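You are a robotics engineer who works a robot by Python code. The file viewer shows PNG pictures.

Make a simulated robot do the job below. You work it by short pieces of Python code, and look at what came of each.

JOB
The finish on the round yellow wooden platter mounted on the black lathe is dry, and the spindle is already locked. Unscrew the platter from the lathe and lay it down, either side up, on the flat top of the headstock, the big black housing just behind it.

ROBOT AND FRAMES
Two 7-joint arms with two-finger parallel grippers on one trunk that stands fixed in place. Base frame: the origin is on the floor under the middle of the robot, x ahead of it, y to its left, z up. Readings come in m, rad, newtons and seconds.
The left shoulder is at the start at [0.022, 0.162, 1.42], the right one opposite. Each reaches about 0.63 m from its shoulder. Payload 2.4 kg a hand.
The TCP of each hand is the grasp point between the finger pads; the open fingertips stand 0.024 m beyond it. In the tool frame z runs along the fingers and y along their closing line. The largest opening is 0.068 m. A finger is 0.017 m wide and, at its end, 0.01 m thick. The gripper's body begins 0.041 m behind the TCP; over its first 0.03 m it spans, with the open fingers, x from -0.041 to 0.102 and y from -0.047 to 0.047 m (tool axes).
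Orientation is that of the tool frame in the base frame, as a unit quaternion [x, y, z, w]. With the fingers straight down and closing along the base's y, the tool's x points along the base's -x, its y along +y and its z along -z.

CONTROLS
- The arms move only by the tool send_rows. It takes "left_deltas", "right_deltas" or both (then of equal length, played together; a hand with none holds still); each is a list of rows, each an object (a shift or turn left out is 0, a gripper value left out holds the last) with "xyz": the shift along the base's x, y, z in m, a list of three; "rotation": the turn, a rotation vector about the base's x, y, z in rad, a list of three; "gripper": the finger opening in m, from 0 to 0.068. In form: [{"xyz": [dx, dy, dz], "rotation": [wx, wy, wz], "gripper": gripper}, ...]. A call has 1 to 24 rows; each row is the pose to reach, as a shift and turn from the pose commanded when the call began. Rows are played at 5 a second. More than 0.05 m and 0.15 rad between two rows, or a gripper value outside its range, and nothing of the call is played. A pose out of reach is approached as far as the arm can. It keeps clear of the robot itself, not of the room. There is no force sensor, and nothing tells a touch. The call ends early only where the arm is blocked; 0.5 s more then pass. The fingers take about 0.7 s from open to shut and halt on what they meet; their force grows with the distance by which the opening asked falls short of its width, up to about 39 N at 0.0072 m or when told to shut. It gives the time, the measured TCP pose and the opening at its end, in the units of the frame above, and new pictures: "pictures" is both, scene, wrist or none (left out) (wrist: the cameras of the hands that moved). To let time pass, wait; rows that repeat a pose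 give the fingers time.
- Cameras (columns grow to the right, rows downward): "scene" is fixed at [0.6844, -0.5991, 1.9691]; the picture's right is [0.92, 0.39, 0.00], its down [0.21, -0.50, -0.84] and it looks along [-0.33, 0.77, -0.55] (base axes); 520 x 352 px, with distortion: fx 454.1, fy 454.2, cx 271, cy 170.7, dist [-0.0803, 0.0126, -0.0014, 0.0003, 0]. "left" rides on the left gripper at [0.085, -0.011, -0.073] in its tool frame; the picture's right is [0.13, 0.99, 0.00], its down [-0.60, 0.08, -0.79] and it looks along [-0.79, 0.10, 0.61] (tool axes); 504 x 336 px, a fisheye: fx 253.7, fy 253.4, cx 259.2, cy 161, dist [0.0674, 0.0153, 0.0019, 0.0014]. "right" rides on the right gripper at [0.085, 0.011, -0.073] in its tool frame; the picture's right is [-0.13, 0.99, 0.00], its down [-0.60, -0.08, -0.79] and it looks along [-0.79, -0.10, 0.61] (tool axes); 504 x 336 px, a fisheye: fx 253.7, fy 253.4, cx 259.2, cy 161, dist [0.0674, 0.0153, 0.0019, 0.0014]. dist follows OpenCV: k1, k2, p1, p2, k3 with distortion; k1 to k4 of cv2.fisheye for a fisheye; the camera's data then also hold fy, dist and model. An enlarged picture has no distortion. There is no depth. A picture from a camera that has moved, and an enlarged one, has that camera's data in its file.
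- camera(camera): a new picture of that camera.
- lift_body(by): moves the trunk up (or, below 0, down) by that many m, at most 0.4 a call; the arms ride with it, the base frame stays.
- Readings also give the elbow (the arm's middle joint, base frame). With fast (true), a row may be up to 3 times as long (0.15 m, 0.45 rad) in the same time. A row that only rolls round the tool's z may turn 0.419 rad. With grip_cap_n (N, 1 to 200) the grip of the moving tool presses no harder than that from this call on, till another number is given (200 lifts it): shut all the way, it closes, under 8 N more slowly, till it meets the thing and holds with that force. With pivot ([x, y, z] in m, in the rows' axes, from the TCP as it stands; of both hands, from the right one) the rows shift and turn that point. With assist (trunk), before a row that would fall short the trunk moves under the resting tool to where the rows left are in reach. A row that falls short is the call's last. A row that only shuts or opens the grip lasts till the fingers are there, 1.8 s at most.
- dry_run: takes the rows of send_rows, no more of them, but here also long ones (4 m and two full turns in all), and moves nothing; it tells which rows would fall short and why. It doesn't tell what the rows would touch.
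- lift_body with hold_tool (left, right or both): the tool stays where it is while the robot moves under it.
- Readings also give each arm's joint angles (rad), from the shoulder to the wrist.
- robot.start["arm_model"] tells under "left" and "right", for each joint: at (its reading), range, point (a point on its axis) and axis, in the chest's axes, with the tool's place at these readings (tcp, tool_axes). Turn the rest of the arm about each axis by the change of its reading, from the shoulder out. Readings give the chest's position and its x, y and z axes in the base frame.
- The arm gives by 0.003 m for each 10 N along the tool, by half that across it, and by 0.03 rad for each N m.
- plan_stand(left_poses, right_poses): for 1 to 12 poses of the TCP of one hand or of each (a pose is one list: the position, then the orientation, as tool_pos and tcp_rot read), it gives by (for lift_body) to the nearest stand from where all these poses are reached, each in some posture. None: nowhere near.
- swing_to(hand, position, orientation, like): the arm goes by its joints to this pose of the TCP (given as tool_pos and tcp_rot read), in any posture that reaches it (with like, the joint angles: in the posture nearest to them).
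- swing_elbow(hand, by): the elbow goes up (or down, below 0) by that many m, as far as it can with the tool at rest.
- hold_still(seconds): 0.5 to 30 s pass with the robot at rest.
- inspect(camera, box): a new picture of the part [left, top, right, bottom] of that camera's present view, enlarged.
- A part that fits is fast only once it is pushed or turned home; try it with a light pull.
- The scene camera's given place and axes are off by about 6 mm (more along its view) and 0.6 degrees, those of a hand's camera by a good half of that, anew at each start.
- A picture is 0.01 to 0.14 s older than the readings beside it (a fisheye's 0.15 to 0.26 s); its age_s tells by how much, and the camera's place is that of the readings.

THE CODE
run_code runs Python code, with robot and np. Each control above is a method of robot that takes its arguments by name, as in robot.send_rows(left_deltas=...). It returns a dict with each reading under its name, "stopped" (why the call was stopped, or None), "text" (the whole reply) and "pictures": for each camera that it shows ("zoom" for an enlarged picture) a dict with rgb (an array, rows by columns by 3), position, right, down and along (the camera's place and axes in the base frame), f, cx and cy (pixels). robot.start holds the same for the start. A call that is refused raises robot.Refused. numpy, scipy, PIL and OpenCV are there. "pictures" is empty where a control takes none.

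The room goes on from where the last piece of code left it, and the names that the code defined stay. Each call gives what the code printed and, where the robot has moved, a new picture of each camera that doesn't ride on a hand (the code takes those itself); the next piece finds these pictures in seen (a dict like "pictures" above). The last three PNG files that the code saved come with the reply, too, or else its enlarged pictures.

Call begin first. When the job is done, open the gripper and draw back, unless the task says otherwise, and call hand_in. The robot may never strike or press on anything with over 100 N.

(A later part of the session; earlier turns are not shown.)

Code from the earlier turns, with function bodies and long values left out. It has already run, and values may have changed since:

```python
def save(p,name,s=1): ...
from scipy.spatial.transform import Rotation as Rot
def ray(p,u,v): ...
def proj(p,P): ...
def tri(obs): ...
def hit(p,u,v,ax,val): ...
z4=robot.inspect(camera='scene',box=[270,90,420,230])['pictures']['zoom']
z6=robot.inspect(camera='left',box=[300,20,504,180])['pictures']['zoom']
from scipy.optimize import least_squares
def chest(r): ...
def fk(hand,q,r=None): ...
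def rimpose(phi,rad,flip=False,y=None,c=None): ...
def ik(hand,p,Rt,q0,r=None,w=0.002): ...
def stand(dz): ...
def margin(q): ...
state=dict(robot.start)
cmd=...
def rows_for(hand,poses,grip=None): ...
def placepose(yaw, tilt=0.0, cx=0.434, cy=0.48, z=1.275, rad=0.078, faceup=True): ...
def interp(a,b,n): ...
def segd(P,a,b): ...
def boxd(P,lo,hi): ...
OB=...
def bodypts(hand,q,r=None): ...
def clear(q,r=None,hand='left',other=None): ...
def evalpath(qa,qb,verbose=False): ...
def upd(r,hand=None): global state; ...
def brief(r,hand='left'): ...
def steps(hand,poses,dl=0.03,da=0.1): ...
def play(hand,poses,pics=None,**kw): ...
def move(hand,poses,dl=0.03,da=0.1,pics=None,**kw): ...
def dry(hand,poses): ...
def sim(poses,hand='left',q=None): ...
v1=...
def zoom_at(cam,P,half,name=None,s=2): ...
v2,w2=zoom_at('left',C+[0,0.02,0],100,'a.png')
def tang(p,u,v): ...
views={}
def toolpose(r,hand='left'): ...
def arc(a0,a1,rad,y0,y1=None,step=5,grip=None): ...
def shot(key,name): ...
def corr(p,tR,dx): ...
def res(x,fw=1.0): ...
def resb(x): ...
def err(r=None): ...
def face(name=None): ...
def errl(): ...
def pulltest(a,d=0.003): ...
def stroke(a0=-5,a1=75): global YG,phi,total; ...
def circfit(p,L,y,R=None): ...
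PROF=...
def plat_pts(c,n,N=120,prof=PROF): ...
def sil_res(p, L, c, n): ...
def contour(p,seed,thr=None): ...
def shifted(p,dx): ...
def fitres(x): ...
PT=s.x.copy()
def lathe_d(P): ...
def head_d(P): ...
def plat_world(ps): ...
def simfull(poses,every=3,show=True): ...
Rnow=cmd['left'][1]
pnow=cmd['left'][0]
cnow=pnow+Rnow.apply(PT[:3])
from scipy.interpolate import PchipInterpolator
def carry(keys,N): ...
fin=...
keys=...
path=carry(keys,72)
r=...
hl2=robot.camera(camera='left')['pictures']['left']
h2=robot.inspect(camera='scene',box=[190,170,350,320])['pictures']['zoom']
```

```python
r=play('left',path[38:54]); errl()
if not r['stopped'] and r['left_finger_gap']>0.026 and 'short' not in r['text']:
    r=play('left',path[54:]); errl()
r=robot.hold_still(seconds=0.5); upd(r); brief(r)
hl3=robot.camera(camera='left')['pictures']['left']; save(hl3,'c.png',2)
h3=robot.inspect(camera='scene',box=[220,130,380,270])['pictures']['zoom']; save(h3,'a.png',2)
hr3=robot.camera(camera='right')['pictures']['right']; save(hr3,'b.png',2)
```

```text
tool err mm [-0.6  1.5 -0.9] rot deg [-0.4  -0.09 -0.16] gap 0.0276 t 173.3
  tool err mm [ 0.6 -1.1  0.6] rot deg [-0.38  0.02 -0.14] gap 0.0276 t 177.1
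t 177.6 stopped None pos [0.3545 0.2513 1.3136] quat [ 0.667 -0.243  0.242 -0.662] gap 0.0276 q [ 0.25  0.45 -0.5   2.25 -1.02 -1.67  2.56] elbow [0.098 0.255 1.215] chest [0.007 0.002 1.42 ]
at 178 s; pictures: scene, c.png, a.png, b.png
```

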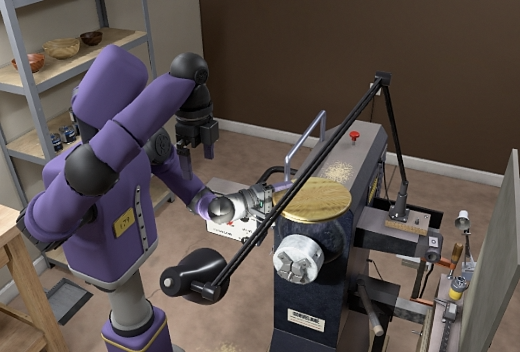

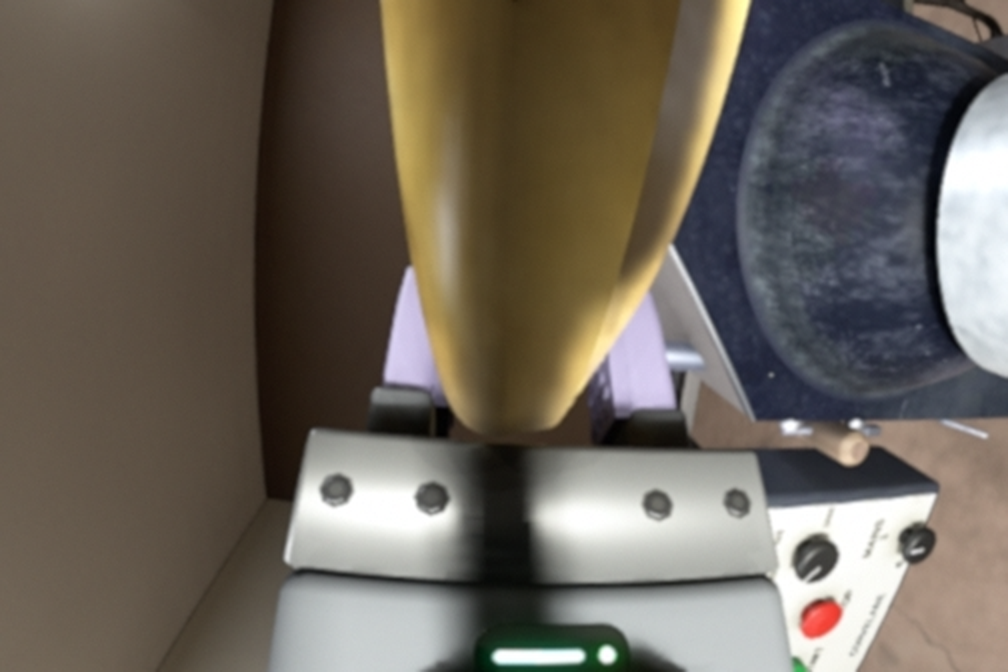

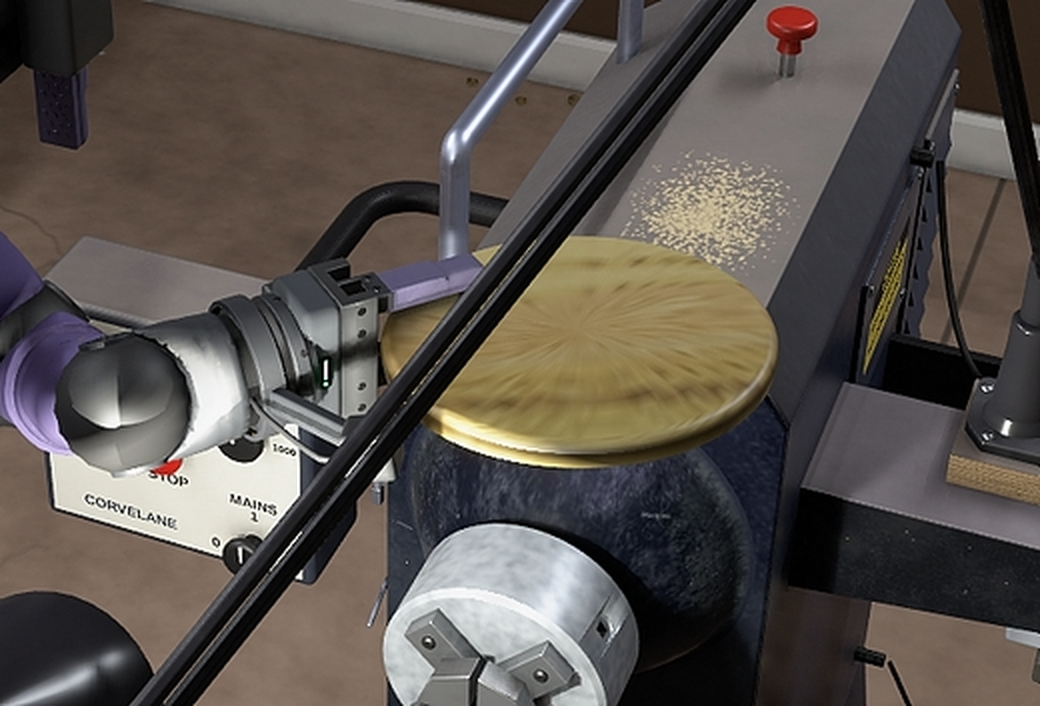

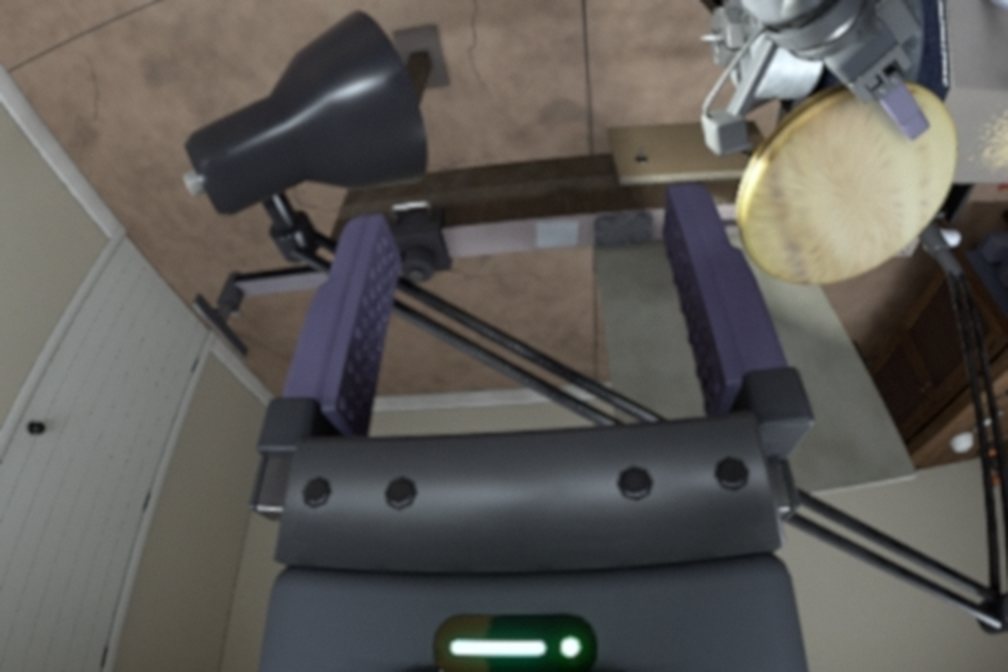

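```python
zr=robot.inspect(camera='right',box=[345,10,504,160])['pictures']['zoom']; save(zr,'b.png',2)
tp,tR=toolpose(state)
Ls=[(382,345),(388,375),(470,447),(530,462),(600,467),(670,454),(730,425),(768,380),(779,342),(765,303),(720,268),(660,246),(590,237)]
Ll=[(381,5),(393,130),(412,255),(437,370),(460,422),(500,434),(555,425),(590,380),(640,300),(690,200),(725,100),(750,10)]
Lr=[(737,205),(745,248),(775,278),(810,284),(860,273),(910,243),(945,198),(957,145),(947,107),(918,84),(815,95),(778,127)]
hlc=corr(hl3,tR,np.array([0.001,-0.0015,0.001,0,0,0]))
def fitres(x):
    c=tp+tR.apply(x[:3]); n=tR.apply([x[3],1,x[4]]); nn=np.array([x[3],1,x[4]]); nn/=np.linalg.norm(nn)
    return np.r_[sil_res(shifted(h3,x[5:8]),Ls,c,n)/0.001,sil_res(hlc,Ll,c,n)/0.001,sil_res(shifted(hr3,x[8:11]),Lr,c,n)/0.001,x[5:8]/0.012,x[8:11]/0.005,((np.array([0,-0.0138,0.01])-x[:3])@nn-0.0005)/0.0005]
s=least_squares(fitres,np.r_[0.0625,-0.014,0.044,0,0,np.zeros(6)],x_scale=np.r_[0.001,0.001,0.001,0.01,0.01,[0.001]*6]); print(s.x,np.round(s.fun,1))
PT=s.x[:5].copy(); SB2=s.x[5:8].copy(); RB=s.x[8:11].copy(); n=np.array([PT[3],1,PT[4]]); n/=np.linalg.norm(n); print('tilt deg',np.degrees(np.arccos(n[1])),'centre world',tp+tR.apply(PT[:3]),'normal',tR.apply(n))
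v2c=corr(v2,views['v2'][2][1],np.array([0.001,-0.0015,0.001,0,0,0]))
print('near -x corner',tri([(hlc,668/2,245/2),(v2c,888/2,402/2),(v1,890/2,338/2),(z6,72/2,592/2)]))
print('chamfer low corner',tri([(hlc,753/2,419/2),(v2c,958/2,165/2),(v1,980/2,93/2),(z6,104/2,371/2)]))
print('near +x corner',tri([(v2c,785/2,470/2),(v1,770/2,405/2),(z6,27/2,712/2),(shifted(z4,SB2),517/2,555/2)]))
print('near +x corner (left only)',tri([(v2c,785/2,470/2),(v1,770/2,405/2),(z6,27/2,712/2)]))
print('post base',tri([(hlc,697/2,359/2),(z6,177/2,425/2)]))
for nm,(u,v) in {'-x':(328,513),'+x':(517,555),'far+x':(697,175),'knob':(559,278),'dust':(478,418)}.items(): print(nm,hit(shifted(z4,SB2),u/2,v/2,2,1.24))
```

```text
[ 0.0614 -0.018   0.0426  0.0751  0.0164 -0.0043 -0.005  -0.0199  0.0003
  0.0006 -0.0039] [ 0.4 -0.1 -0.  -0.7 -0.1 -0.4 -1.2 -1.   1.4  1.5 -0.5 -1.3 -1.8 -0.6
 -0.8 -1.  -1.2 -0.4  0.1  0.7  0.6 -0.1  0.3  0.4  0.5  0.2  0.3  0.8
 -0.5 -0.9  0.3 -0.1 -0.9  0.9  0.3 -0.1 -1.4 -0.4 -0.4 -1.7  0.1  0.1
 -0.8 -2.9]
tilt deg 4.3966458539779785 centre world [0.429  0.2444 1.3314] normal [ 0.0641 -0.0419 -0.9971]
near -x corner (array([0.3737, 0.363 , 1.2425]), [0.01, 0.0021, 0.0024, 0.008])
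chamfer low corner (array([0.2813, 0.3663, 1.1695]), [0.0014, 0.0025, 0.0018, 0.0018])
near +x corner (array([0.487 , 0.3696, 1.2427]), [0.0035, 0.0051, 0.0029, 0.0034])
near +x corner (left only) (array([0.4937, 0.373 , 1.2386]), [0.0023, 0.0045, 0.0023])
post base (array([0.2999, 0.414 , 1.1849]), [0.0007, 0.0007])
-x [0.3762 0.3747 1.24  ]
+x [0.484 0.378 1.24 ]
far+x [0.4826 0.866  1.24  ]
knob [0.4291 0.6837 1.24  ]
dust [0.4266 0.5011 1.24  ]
at 178 s; pictures: b.png
```

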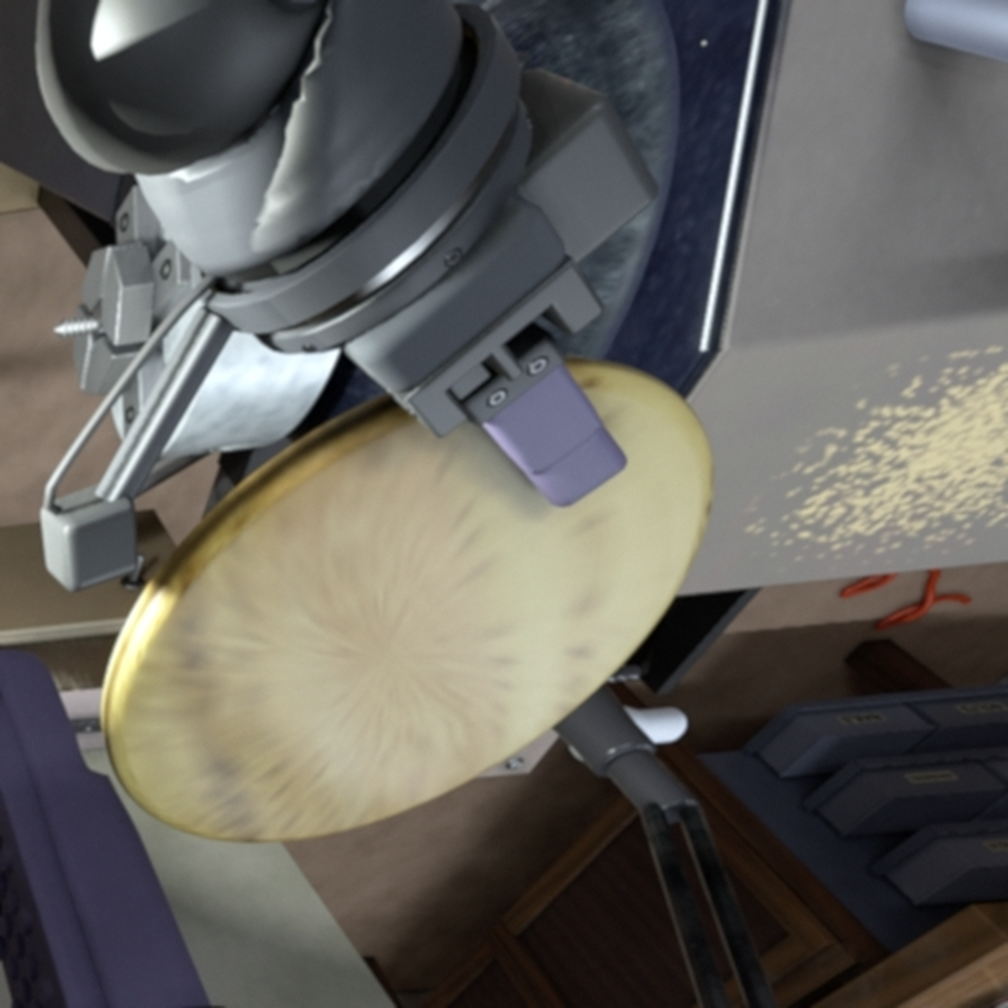

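```python
nT=np.array([PT[3],1,PT[4]]); nT/=np.linalg.norm(nT); FOOT=PT[:3]+0.048*nT
def levelR(yaw,extra=1.0):
    Rb=placepose(np.radians(yaw))[1]; nw=Rb.apply(nT); ax=np.cross(nw,[0,0,-1.]); ang=np.arcsin(np.linalg.norm(ax))
    R=Rot.from_rotvec(ax/np.linalg.norm(ax)*ang)*Rb
    u=R.apply([PT[0],0,PT[2]-0.02]); u[2]=0; u/=np.linalg.norm(u)
    return Rot.from_rotvec(np.cross([0,0,1.],u)*np.radians(extra))*R
def footpose(x,y,z,yaw): R=levelR(yaw); return (np.array([x,y,z])-R.apply(FOOT),R,0.0)
print('foot now',cmd['left'][0]+cmd['left'][1].apply(FOOT), levelR(8).apply(nT))
def smooth(a,b,n):
    d=(b[1]*a[1].inv()).as_rotvec(); out=[]
    for k in range(1,n+1):
        u=k/n; u=0.75*u*u*(3-2*u)+0.25*u; out.append((a[0]+(b[0]-a[0])*u,Rot.from_rotvec(d*u)*a[1],b[2]))
    return out
Wa=footpose(0.432,0.34,1.28,10); Wb=footpose(0.432,0.463,1.27,8); Wc=footpose(0.432,0.463,1.24,8)
p1=smooth(cmd['left'],Wa,22); p2=smooth(Wa,Wb,22)
simfull(p1+p2); print(Wb[0],Wc[0])
d=dry('left',p1[3::4]+[Wa]+p2[3::4]+[Wb,Wc])
```

```text
foot now [0.4314 0.2428 1.2826] [-0.0171 -0.0037 -0.9998]
0 [ 0.25  0.45 -0.49  2.22 -1.01 -1.66  2.57] 0.0 el [0.1  0.26 1.21] wr [0.25 0.12 1.31]
12 [ 0.4   0.38 -0.44  1.98 -1.11 -1.81  2.52] 0.0 el [0.13 0.24 1.22] wr [0.3  0.13 1.32]
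24 [ 0.49  0.37 -0.38  1.8  -1.15 -1.87  2.52] 0.0 el [0.15 0.24 1.23] wr [0.34 0.15 1.32]
36 [ 0.44  0.52 -0.21  1.71 -0.98 -1.69  2.62] 0.0 el [0.13 0.28 1.24] wr [0.34 0.23 1.31]
end [ 0.43  0.57 -0.15  1.64 -0.93 -1.62  2.66] err 0.0
 arm {'lamparm': 0.144, 'lamparm2': 0.129, 'shade': 0.13, 'handle': 0.016, 'ctrl': 0.062, 'head': 0.011, 'chuck': 0.042, 'other': 0.158}
 platter {'lamparm': 0.165, 'lamparm2': 0.064, 'shade': 0.214, 'handle': 0.027, 'ctrl': 0.193, 'head': 0.029, 'chuck': 0.059, 'minx': 0.335}
[0.3647 0.4294 1.3066] [0.3647 0.4294 1.2766]
every row is in reach
at 178 s; pictures: scene
```

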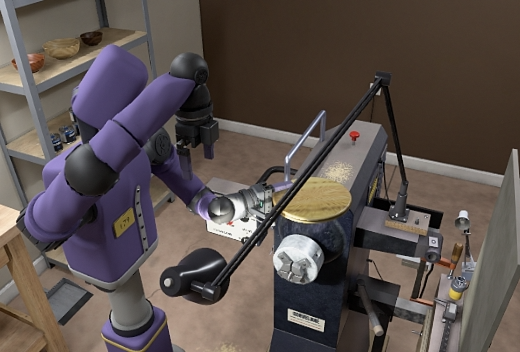

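```python
r=play('left',p1); errl()
if not r['stopped'] and r['left_finger_gap']>0.026 and 'short' not in r['text']:
    r=play('left',p2); errl()
r=robot.hold_still(seconds=0.5); upd(r); brief(r)
def look3():
    global hl4,h4,zr4
    hl4=robot.camera(camera='left')['pictures']['left']; save(hl4,'c.png',2)
    h4=robot.inspect(camera='scene',box=[270,130,390,230])['pictures']['zoom']; save(h4,'a.png',2)
    zr4=robot.inspect(camera='right',box=[404,0,504,120])['pictures']['zoom']; save(zr4,'b.png',2)
look3()
```

```text
tool err mm [-0.  -0.3  0.8] rot deg [-0.07 -0.01 -0.06] gap 0.0276 t 182.6
  tool err mm [ 0.2  1.6 -1.2] rot deg [-0.05  0.11 -0.13] gap 0.0276 t 187.2
t 187.7 stopped None pos [0.3646 0.4281 1.305 ] quat [ 0.711 -0.082  0.018 -0.699] gap 0.0276 q [ 0.4   0.38  0.04  1.68 -1.1  -1.46  2.53] elbow [0.133 0.254 1.226] chest [0.008 0.004 1.42 ]
at 188 s; pictures: scene, c.png, a.png, b.png
```

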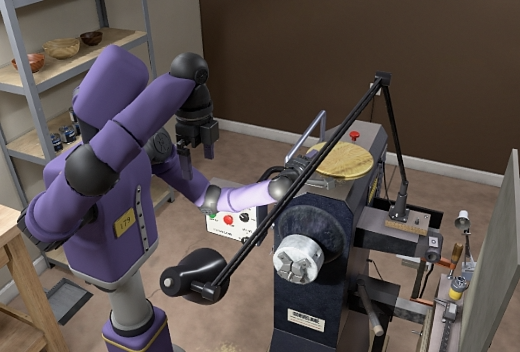

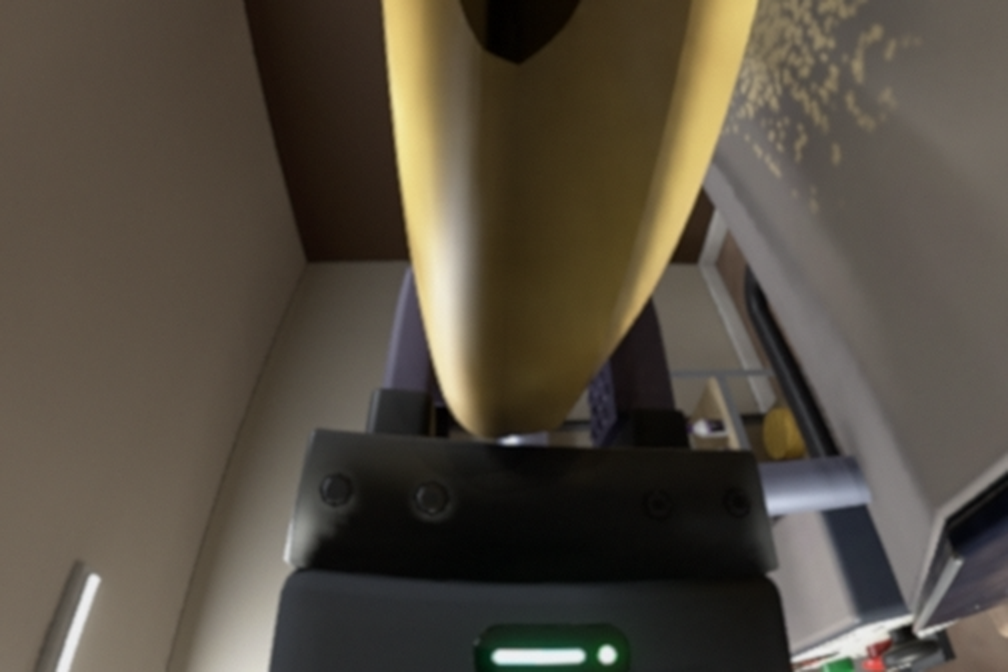

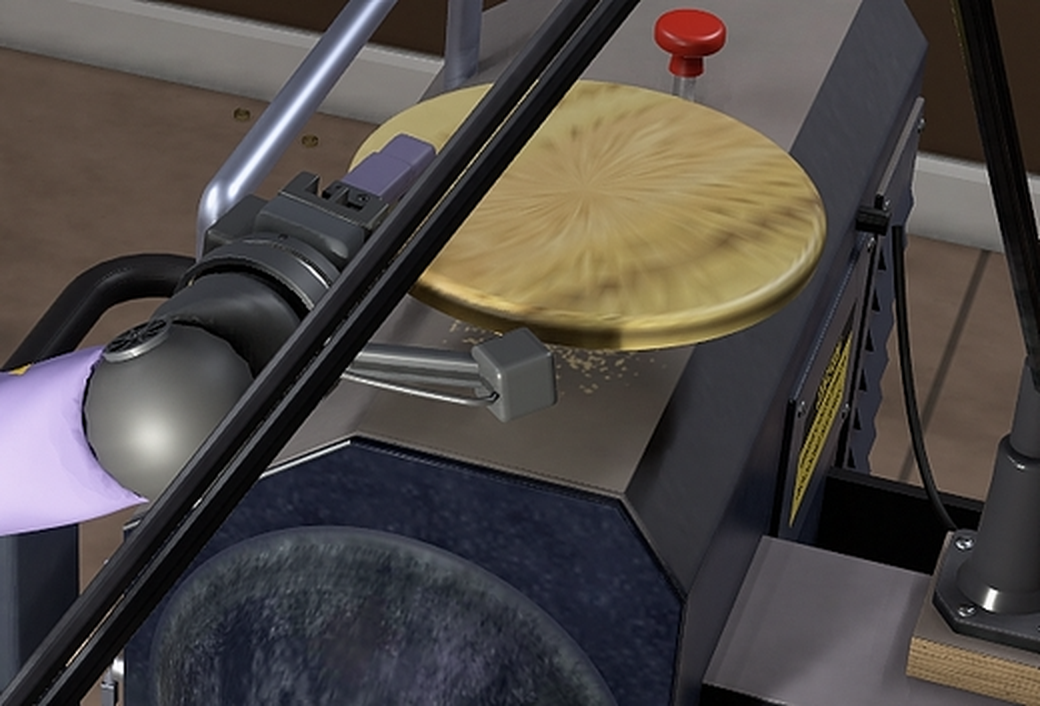

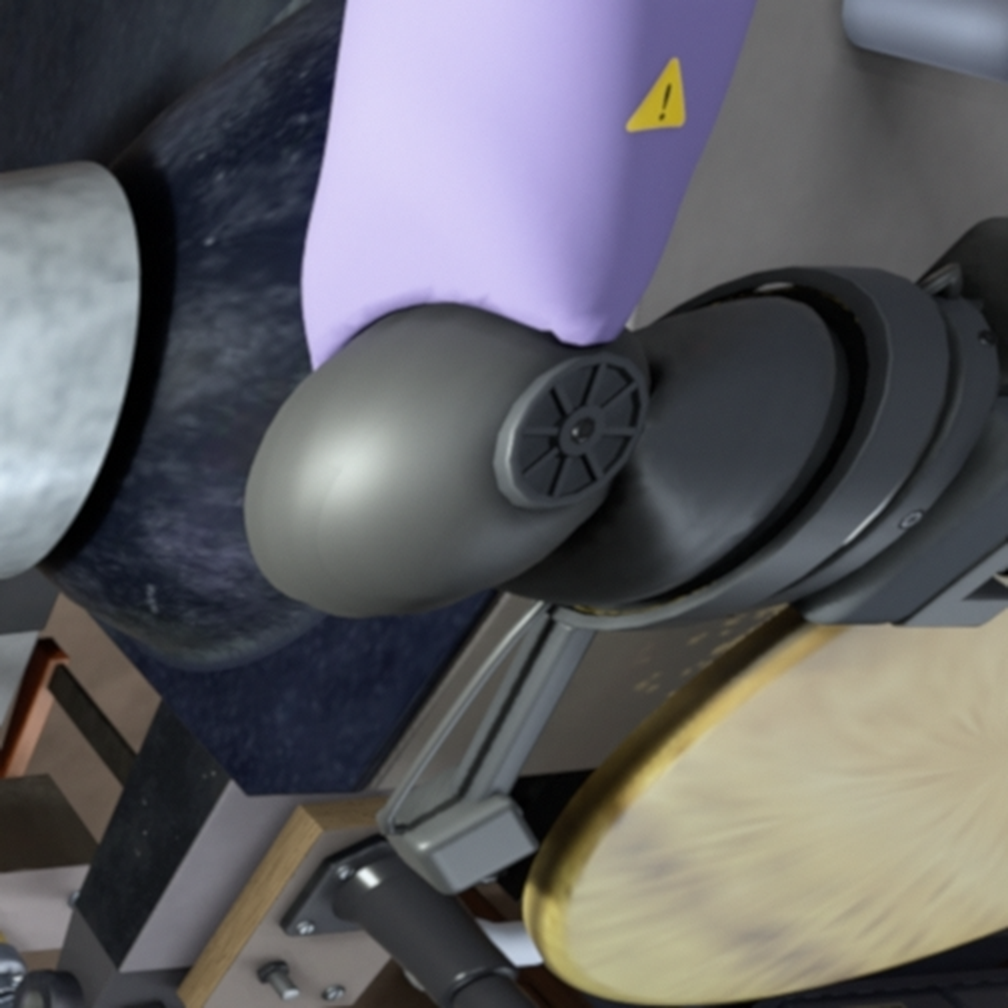

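```python
tp,tR=toolpose(state); hlc=corr(hl4,tR,np.array([0.001,-0.0015,0.001,0,0,0]))
print('corner',tri([(hlc,940/2,510/2),(v2c,888/2,402/2),(v1,890/2,338/2)]))
cw=tp+tR.apply(PT[:3]); print('centre by hand',cw,'by scene',hit(shifted(h4,SB2),584/2,190/2,2,cw[2]-0.001),'edges',hit(shifted(h4,SB2),353/2,437/2,2,1.24),hit(shifted(h4,SB2),622/2,496/2,2,1.24))
def edge():
    p=robot.camera(camera='left')['pictures']['left']; im=p['rgb'].astype(float); out=[]
    for row in (50,80,110):
        s_=(im[row-2:row+3,:,0]+im[row-2:row+3,:,1]-2*im[row-2:row+3,:,2]).mean(0); g=np.diff(s_)[160:230]; k=np.argmax(g); w=np.clip(g[max(0,k-3):k+4],0,None); out.append(160+np.sum(w*np.arange(max(0,k-3),max(0,k-3)+len(w)))/w.sum())
    return np.round(out,1)
e_ref=edge(); print(e_ref)
zf=1.27
for z in (1.25,1.245,1.243,1.241,1.2395,1.238,1.2365):
    W=footpose(0.432,0.463,z,8); n_=max(2,int(abs(zf-z)/0.002)); r=play('left',smooth(cmd['left'],W,n_)+[W,W]); zf=z
    e,er=errl(); ed=edge(); print(z,'tcp z',state['left_tool_pos'][2],ed-e_ref)
    if r['stopped'] or np.abs(ed-e_ref).mean()>2.0 or e[1]<-0.003: break
look3()
```

```text
corner (array([0.3784, 0.3667, 1.242 ]), [0.0018, 0.0017, 0.0006])
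centre by hand [0.4327 0.4618 1.3165] by scene [0.4356 0.4701 1.3155] edges [0.3745 0.3733 1.24  ] [0.4836 0.3772 1.24  ]
[194.3 197.6 201.7]
  tool err mm [-0.8  0.7  1.1] rot deg [-0.04  0.19 -0.21] gap 0.0276 t 190.8
1.25 tcp z 1.286 [-0.5 -0.3 -0.1]
  tool err mm [-1.8  0.8  0.4] rot deg [-0.04  0.19 -0.21] gap 0.0276 t 191.8
1.245 tcp z 1.281 [-0.7 -0.7 -0.2]
  tool err mm [ 0.   0.3 -0.8] rot deg [-0.04  0.19 -0.21] gap 0.0276 t 192.7
1.243 tcp z 1.2794 [-0.4 -0.3 -0.1]
  tool err mm [-0.4 -0.8 -0.4] rot deg [-0.29  0.05 -0.22] gap 0.0276 t 193.6
1.241 tcp z 1.2785 [-0.3 -0.3 -0.1]
  tool err mm [-0.8 -2.  -0.3] rot deg [-0.35  0.13 -0.47] gap 0.0276 t 194.5
1.2395 tcp z 1.2782 [-0.5 -0.5 -0.1]
  tool err mm [-1.  -3.4 -0.3] rot deg [-0.49  0.22 -0.73] gap 0.0276 t 195.4
1.238 tcp z 1.2781 [-0.2 -0.2 -0.1]
at 195 s; pictures: scene, c.png, a.png, b.png
```

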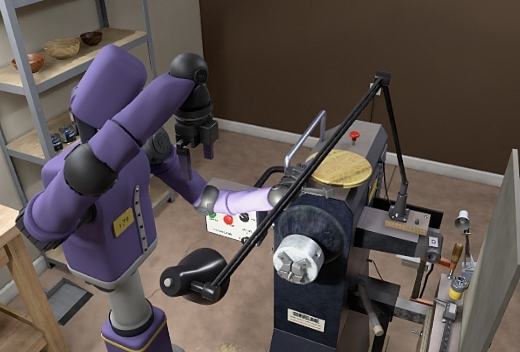

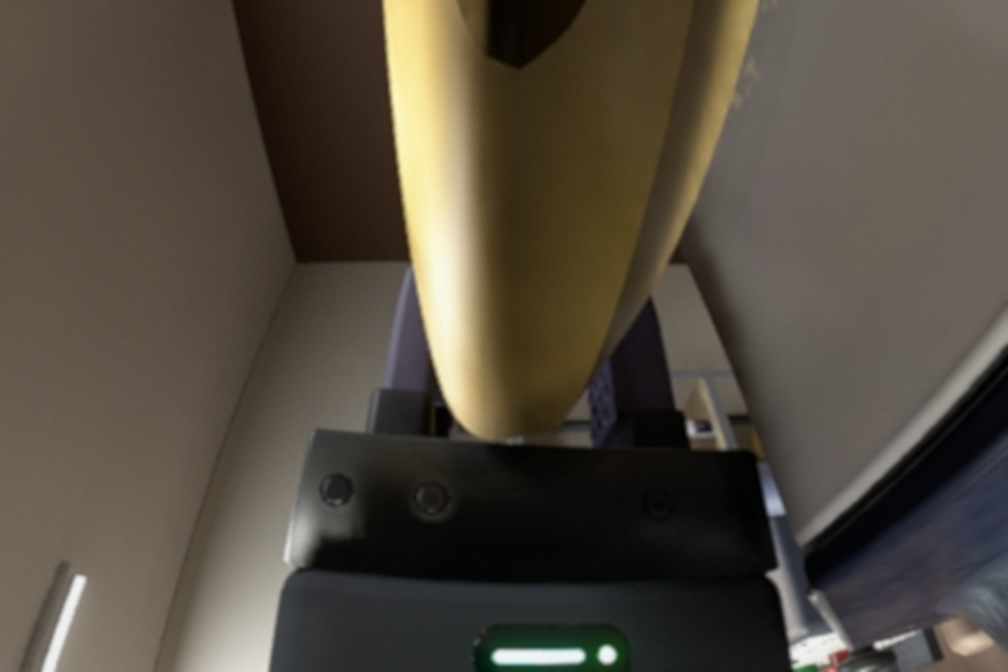

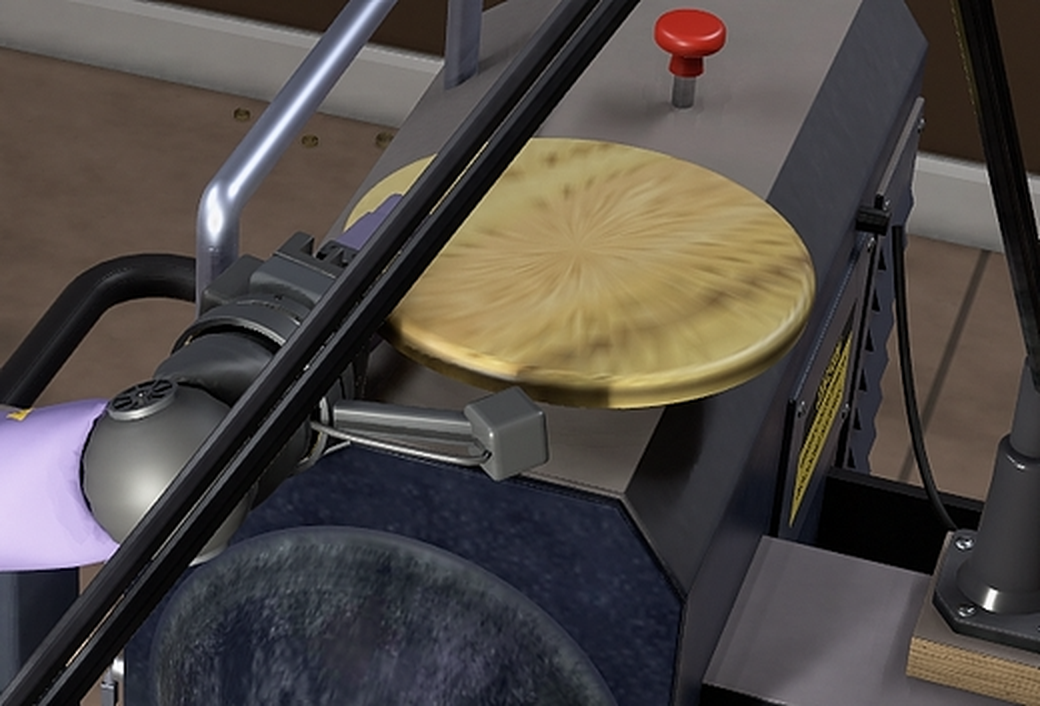

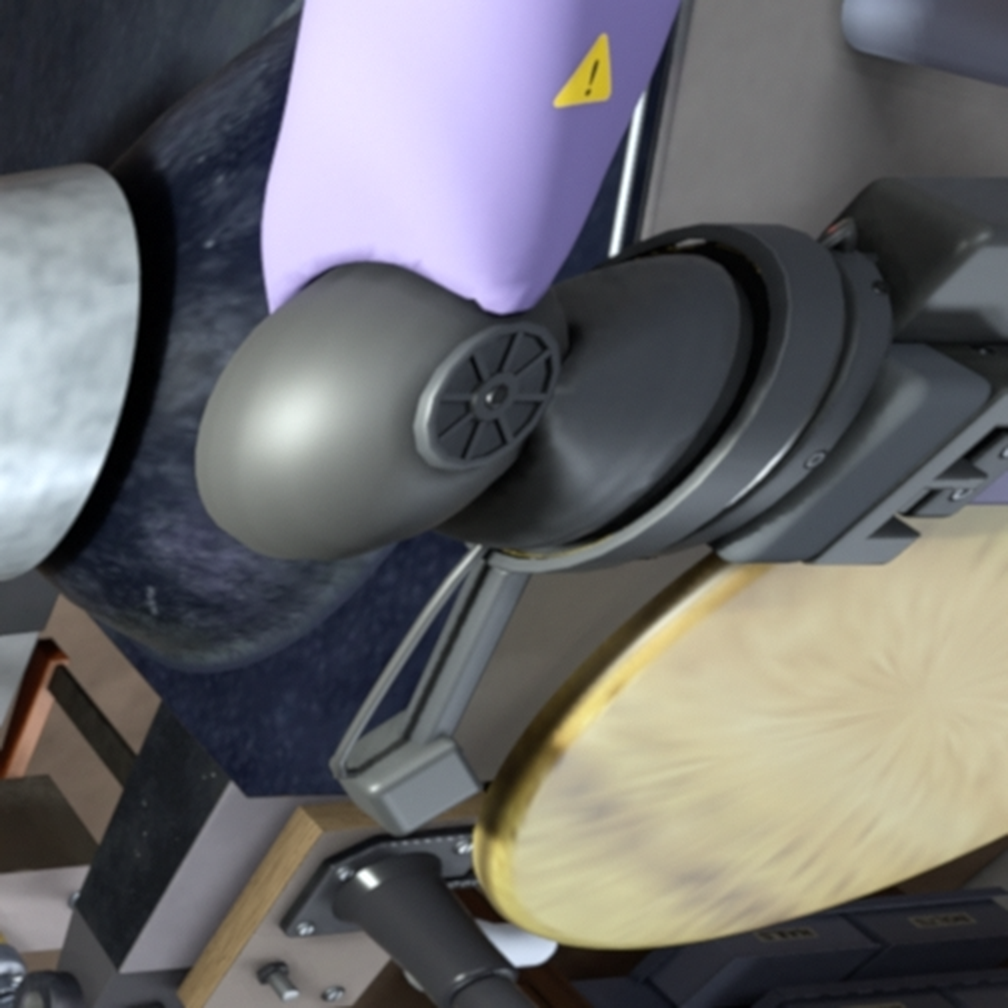

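```python
def footpose2(x,y,z,yaw,pitch):
    R=levelR(yaw); hdir=np.array([np.sin(np.radians(yaw)),np.cos(np.radians(yaw)),0]); R=Rot.from_rotvec(np.cross([0,0,1.],hdir)*np.radians(pitch))*R
    return (np.array([x,y,z])-R.apply(FOOT),R,0.0)
W=footpose(0.432,0.463,1.249,8); play('left',smooth(cmd['left'],W,5)); errl()
W=footpose2(0.429,0.460,1.250,7,3); play('left',smooth(cmd['left'],W,6)+[W]); e_free,er_free=errl()
e_ref=edge(); zf=1.25
for z in (1.246,1.244,1.2425,1.241,1.2395,1.238):
    W=footpose2(0.429,0.460,z,7,3); r=play('left',smooth(cmd['left'],W,2)+[W,W]); zf=z
    e,er=errl(); ed=edge(); print(z,'tcp z',state['left_tool_pos'][2],'foot z',round((toolpose(state)[0]+toolpose(state)[1].apply(FOOT))[2],4),ed-e_ref)
    if r['stopped'] or np.abs(ed-e_ref).mean()>2.0 or e[1]-e_free[1]<-0.0028: break
look3()
```

```text
tool err mm [-0.5  0.7  0.3] rot deg [-0.13  0.04 -0.21] gap 0.0276 t 196.7
  tool err mm [-0.2  0.2  1.1] rot deg [ 0.48  0.23 -0.02] gap 0.0276 t 198.2
  tool err mm [ 0.2 -0.3  0.3] rot deg [-0.43  0.19  0.17] gap 0.0276 t 199.1
1.246 tcp z 1.2851 foot z 1.2458 [0.1 0.  0. ]
  tool err mm [-0.2 -0.1  1. ] rot deg [-0.45 -0.06  0.25] gap 0.0276 t 200.0
1.244 tcp z 1.2829 foot z 1.2435 [0.2 0.1 0.1]
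  tool err mm [-1.  -1.2 -0.4] rot deg [-0.1   0.1  -0.05] gap 0.0276 t 200.9
1.2425 tcp z 1.2826 foot z 1.2438 [0.1 0.  0. ]
  tool err mm [ 0.1 -1.8 -0.2] rot deg [ 0.17  0.17 -0.28] gap 0.0276 t 201.8
1.241 tcp z 1.2816 foot z 1.2432 [-0.4 -0.3 -0.2]
  tool err mm [-1.1 -1.3 -1.6] rot deg [ 0.53  0.25 -0.82] gap 0.0276 t 202.7
1.2395 tcp z 1.2798 foot z 1.2423 [-0.5 -0.7 -0.4]
  tool err mm [-1.4 -2.2  0.4] rot deg [ 0.76 -0.01 -0.74] gap 0.0276 t 203.6
1.238 tcp z 1.2791 foot z 1.2416 [-1.5 -1.  -0.7]
at 204 s; pictures: scene, c.png, a.png, b.png
```

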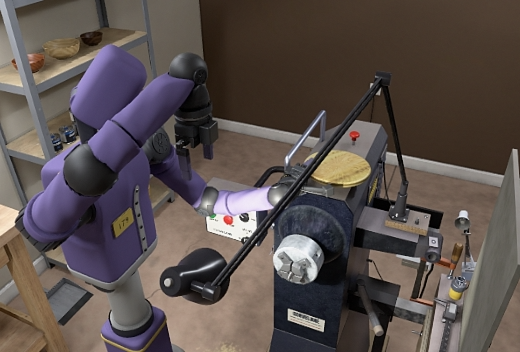

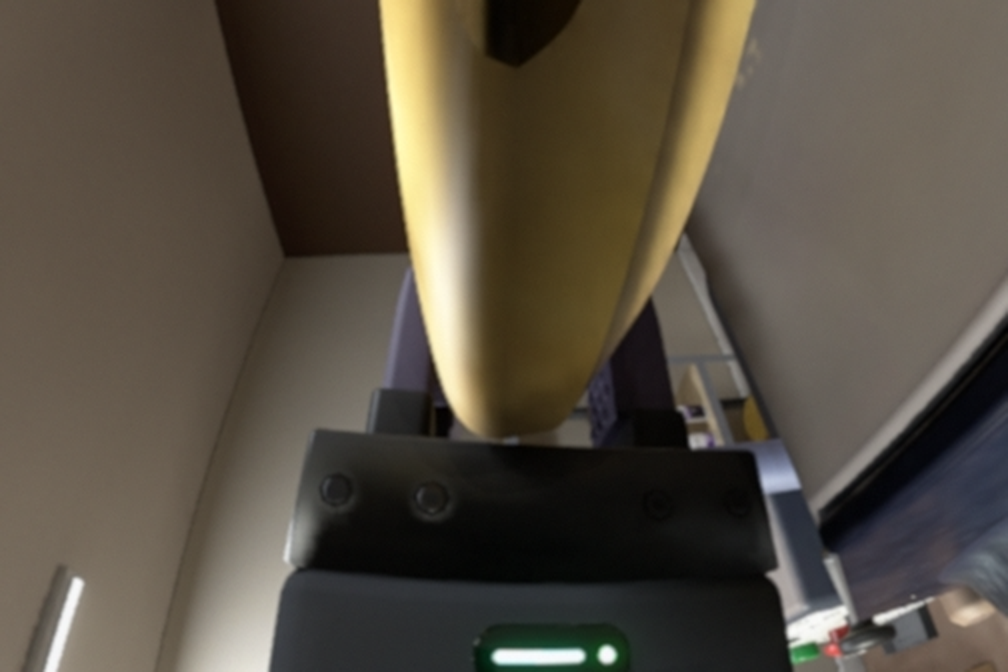

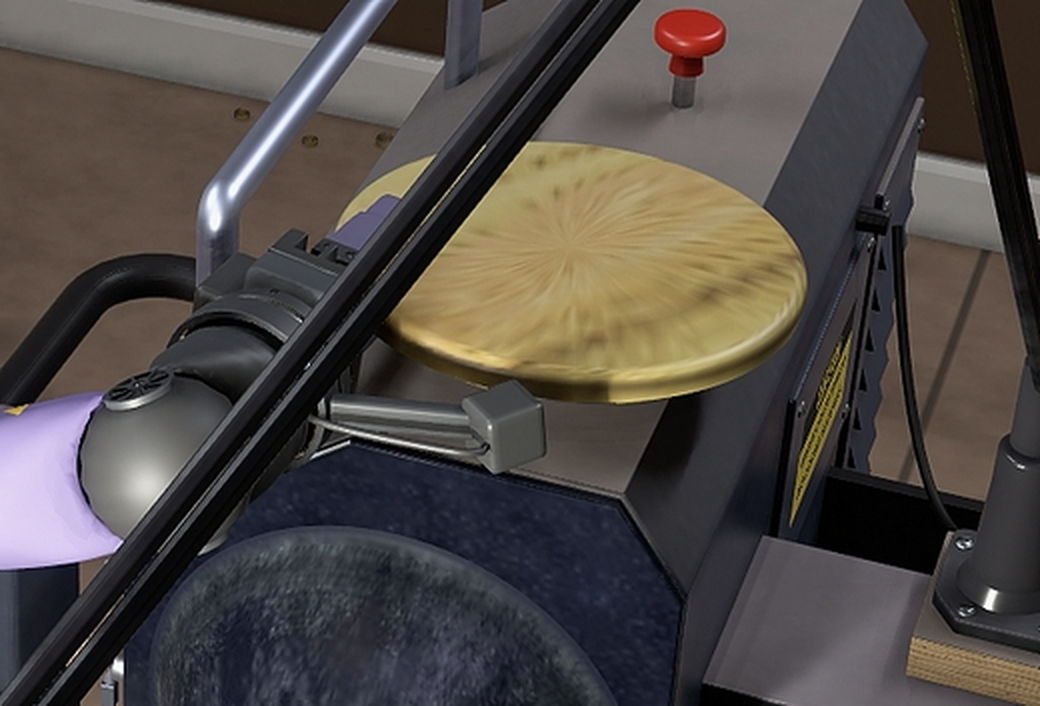

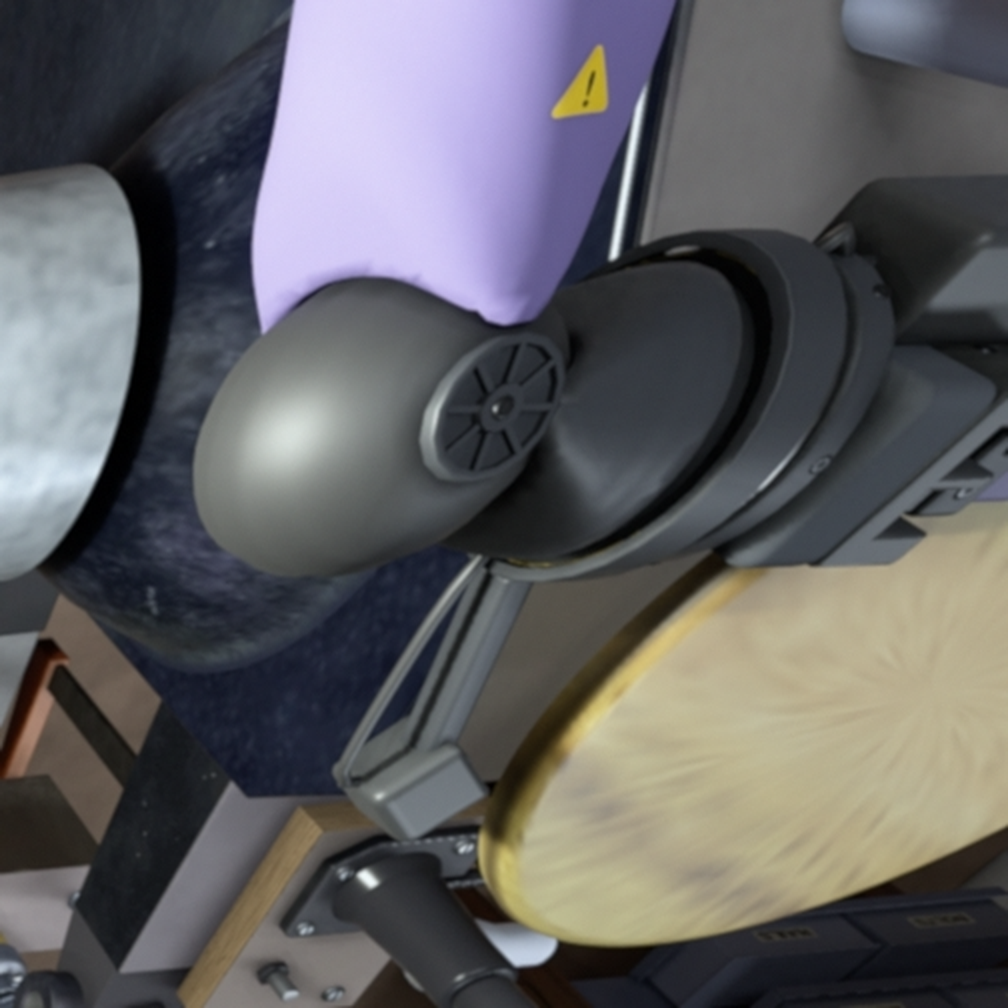

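```python
W=footpose2(0.429,0.460,1.2400,7,2.5)
r=play('left',[W]*2); errl()
r=play('left',[W[:2]+(g_,) for g_ in (0.0245,0.0245,0.029,0.029,0.033,0.033,0.038,0.038,0.044,0.044)]); errl()
r=robot.hold_still(seconds=1.0); upd(r); brief(r)
look3()
```

```text
tool err mm [ 0.6 -1.7  0.2] rot deg [ 0.32  0.03 -0.41] gap 0.0275 t 204.2
  tool err mm [-0.6 -0.1  0.5] rot deg [-0.01  0.36 -0.09] gap 0.0437 t 207.2
t 208.2 stopped None pos [0.362  0.4274 1.2786] quat [ 0.726 -0.079  0.013 -0.683] gap 0.0437 q [ 0.37  0.36  0.04  1.63 -1.1  -1.46  2.61] elbow [0.126 0.249 1.218] chest [0.006 0.001 1.42 ]
at 208 s; pictures: scene, c.png, a.png, b.png
```

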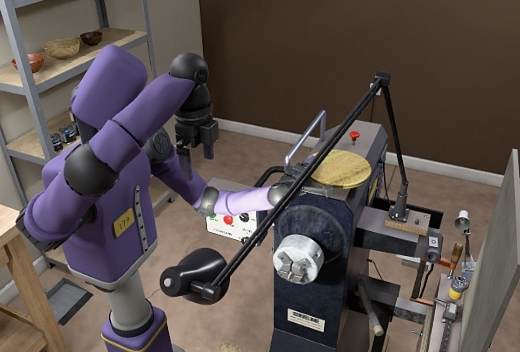

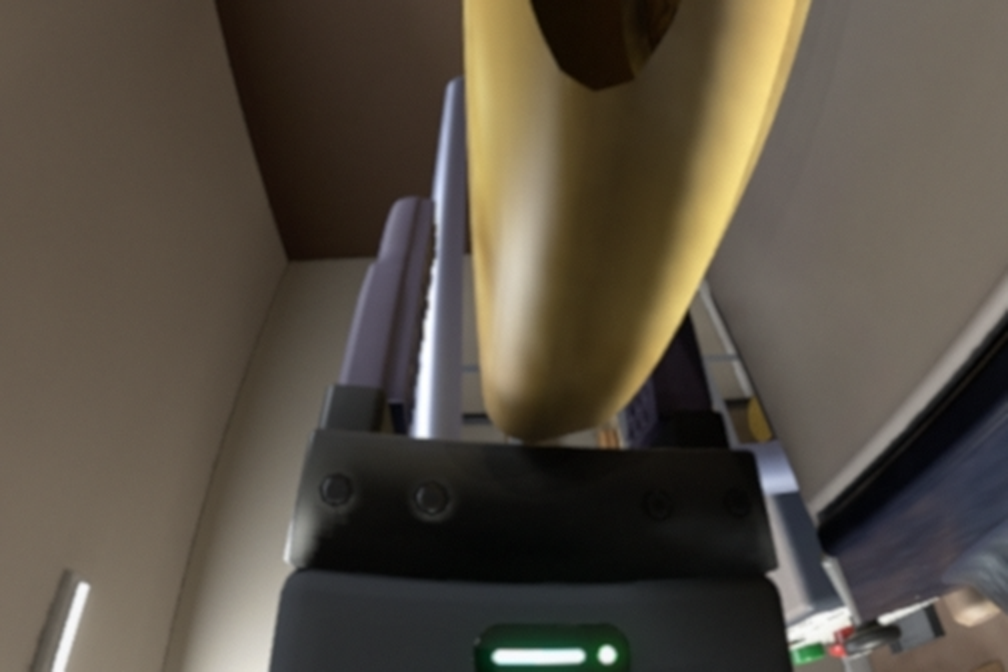

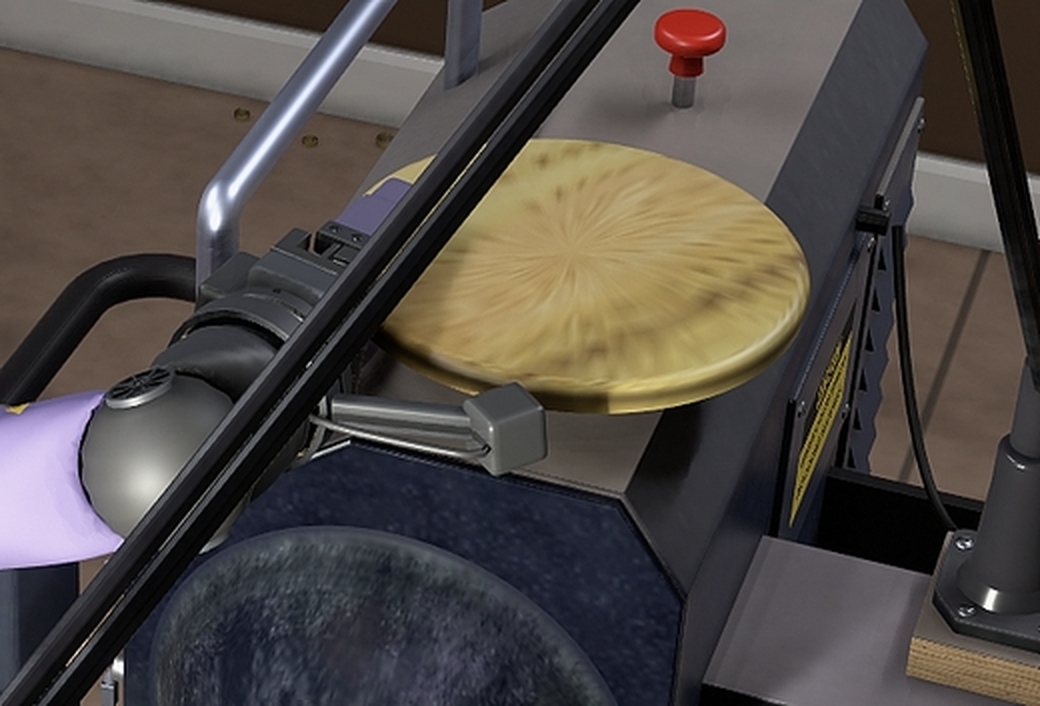

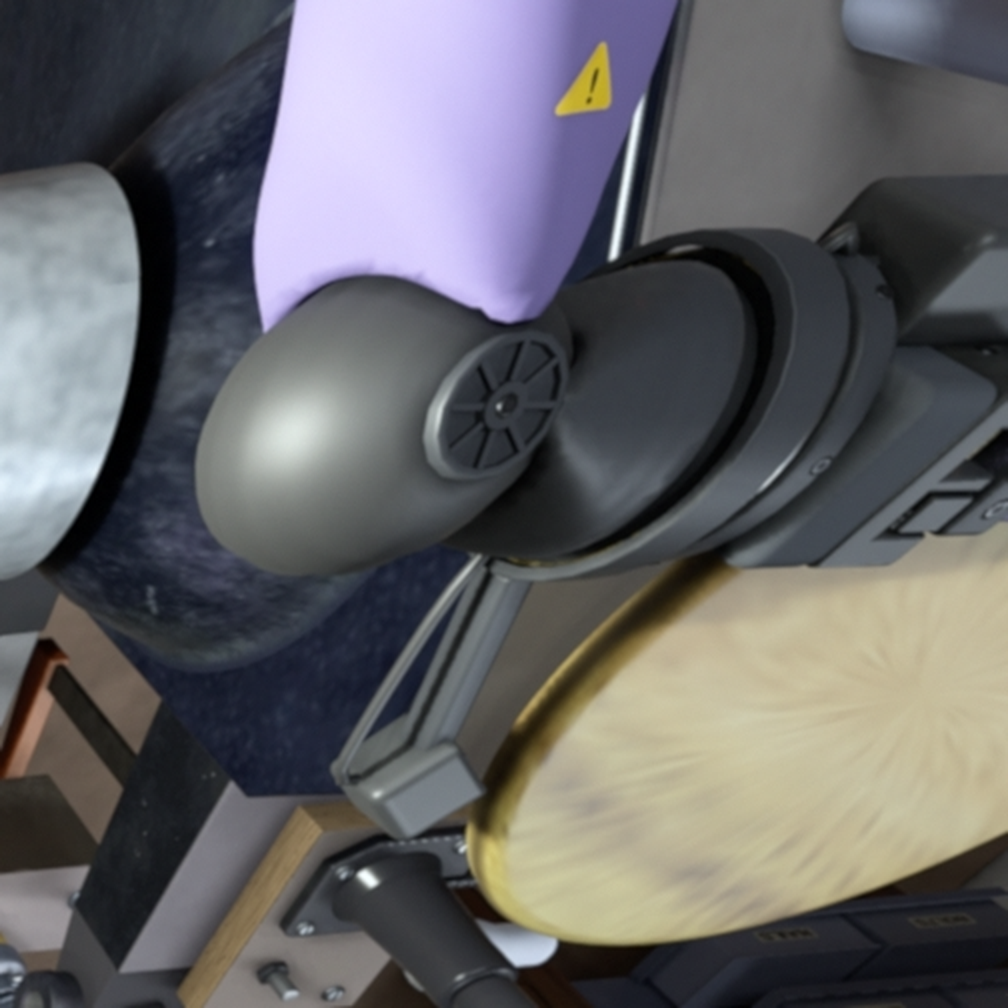

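```python
hd=np.array([np.sin(np.radians(7)),np.cos(np.radians(7)),0]); p_,R_=cmd['left']
B1=(p_-0.085*hd+[0,0,0.001],R_,0.044)
r=play('left',smooth(cmd['left'],B1,16)); errl()
B2=(p_-0.15*hd+[-0.005,0,0.06],R_,0.068)
pp=smooth(cmd['left'],(B2[0],B2[1],0.044),10)+[B2]*2
d=dry('left',pp); sim([B2[:2]])
if 'every row' in d['text'] and not r['stopped']:
    r=play('left',pp); errl()
r=robot.hold_still(seconds=2.0); upd(r); brief(r)
hl5=robot.camera(camera='left')['pictures']['left']; save(hl5,'c.png',2)
h5=robot.inspect(camera='scene',box=[270,130,390,230])['pictures']['zoom']; save(h5,'a.png',2)
h6=robot.inspect(camera='scene',box=[150,150,360,330])['pictures']['zoom']; save(h6,'b.png',2)
```

```text
tool err mm [1.4 0.6 0. ] rot deg [-0.02  0.27 -0.02] gap 0.0437 t 211.9
every row is in reach
sim [ 0.47  0.08 -0.26  1.91 -1.45 -1.8   2.29] 0.0 {'lamparm': 0.131, 'lamparm2': 0.197, 'shade': 0.111, 'handle': 0.072, 'ctrl': 0.114, 'head': 0.038, 'chuck': 0.04}
  tool err mm [-0.3 -0.4  1.1] rot deg [-0.19  0.2   0.05] gap 0.0677 t 214.7
t 216.7 stopped None pos [0.3391 0.2791 1.3388] quat [ 0.727 -0.079  0.011 -0.682] gap 0.0677 q [ 0.44 -0.01 -0.2   1.94 -1.51 -1.71  2.27] elbow [0.144 0.154 1.212] chest [0.006 0.001 1.42 ]
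at 217 s; pictures: scene, c.png, a.png, b.png
```

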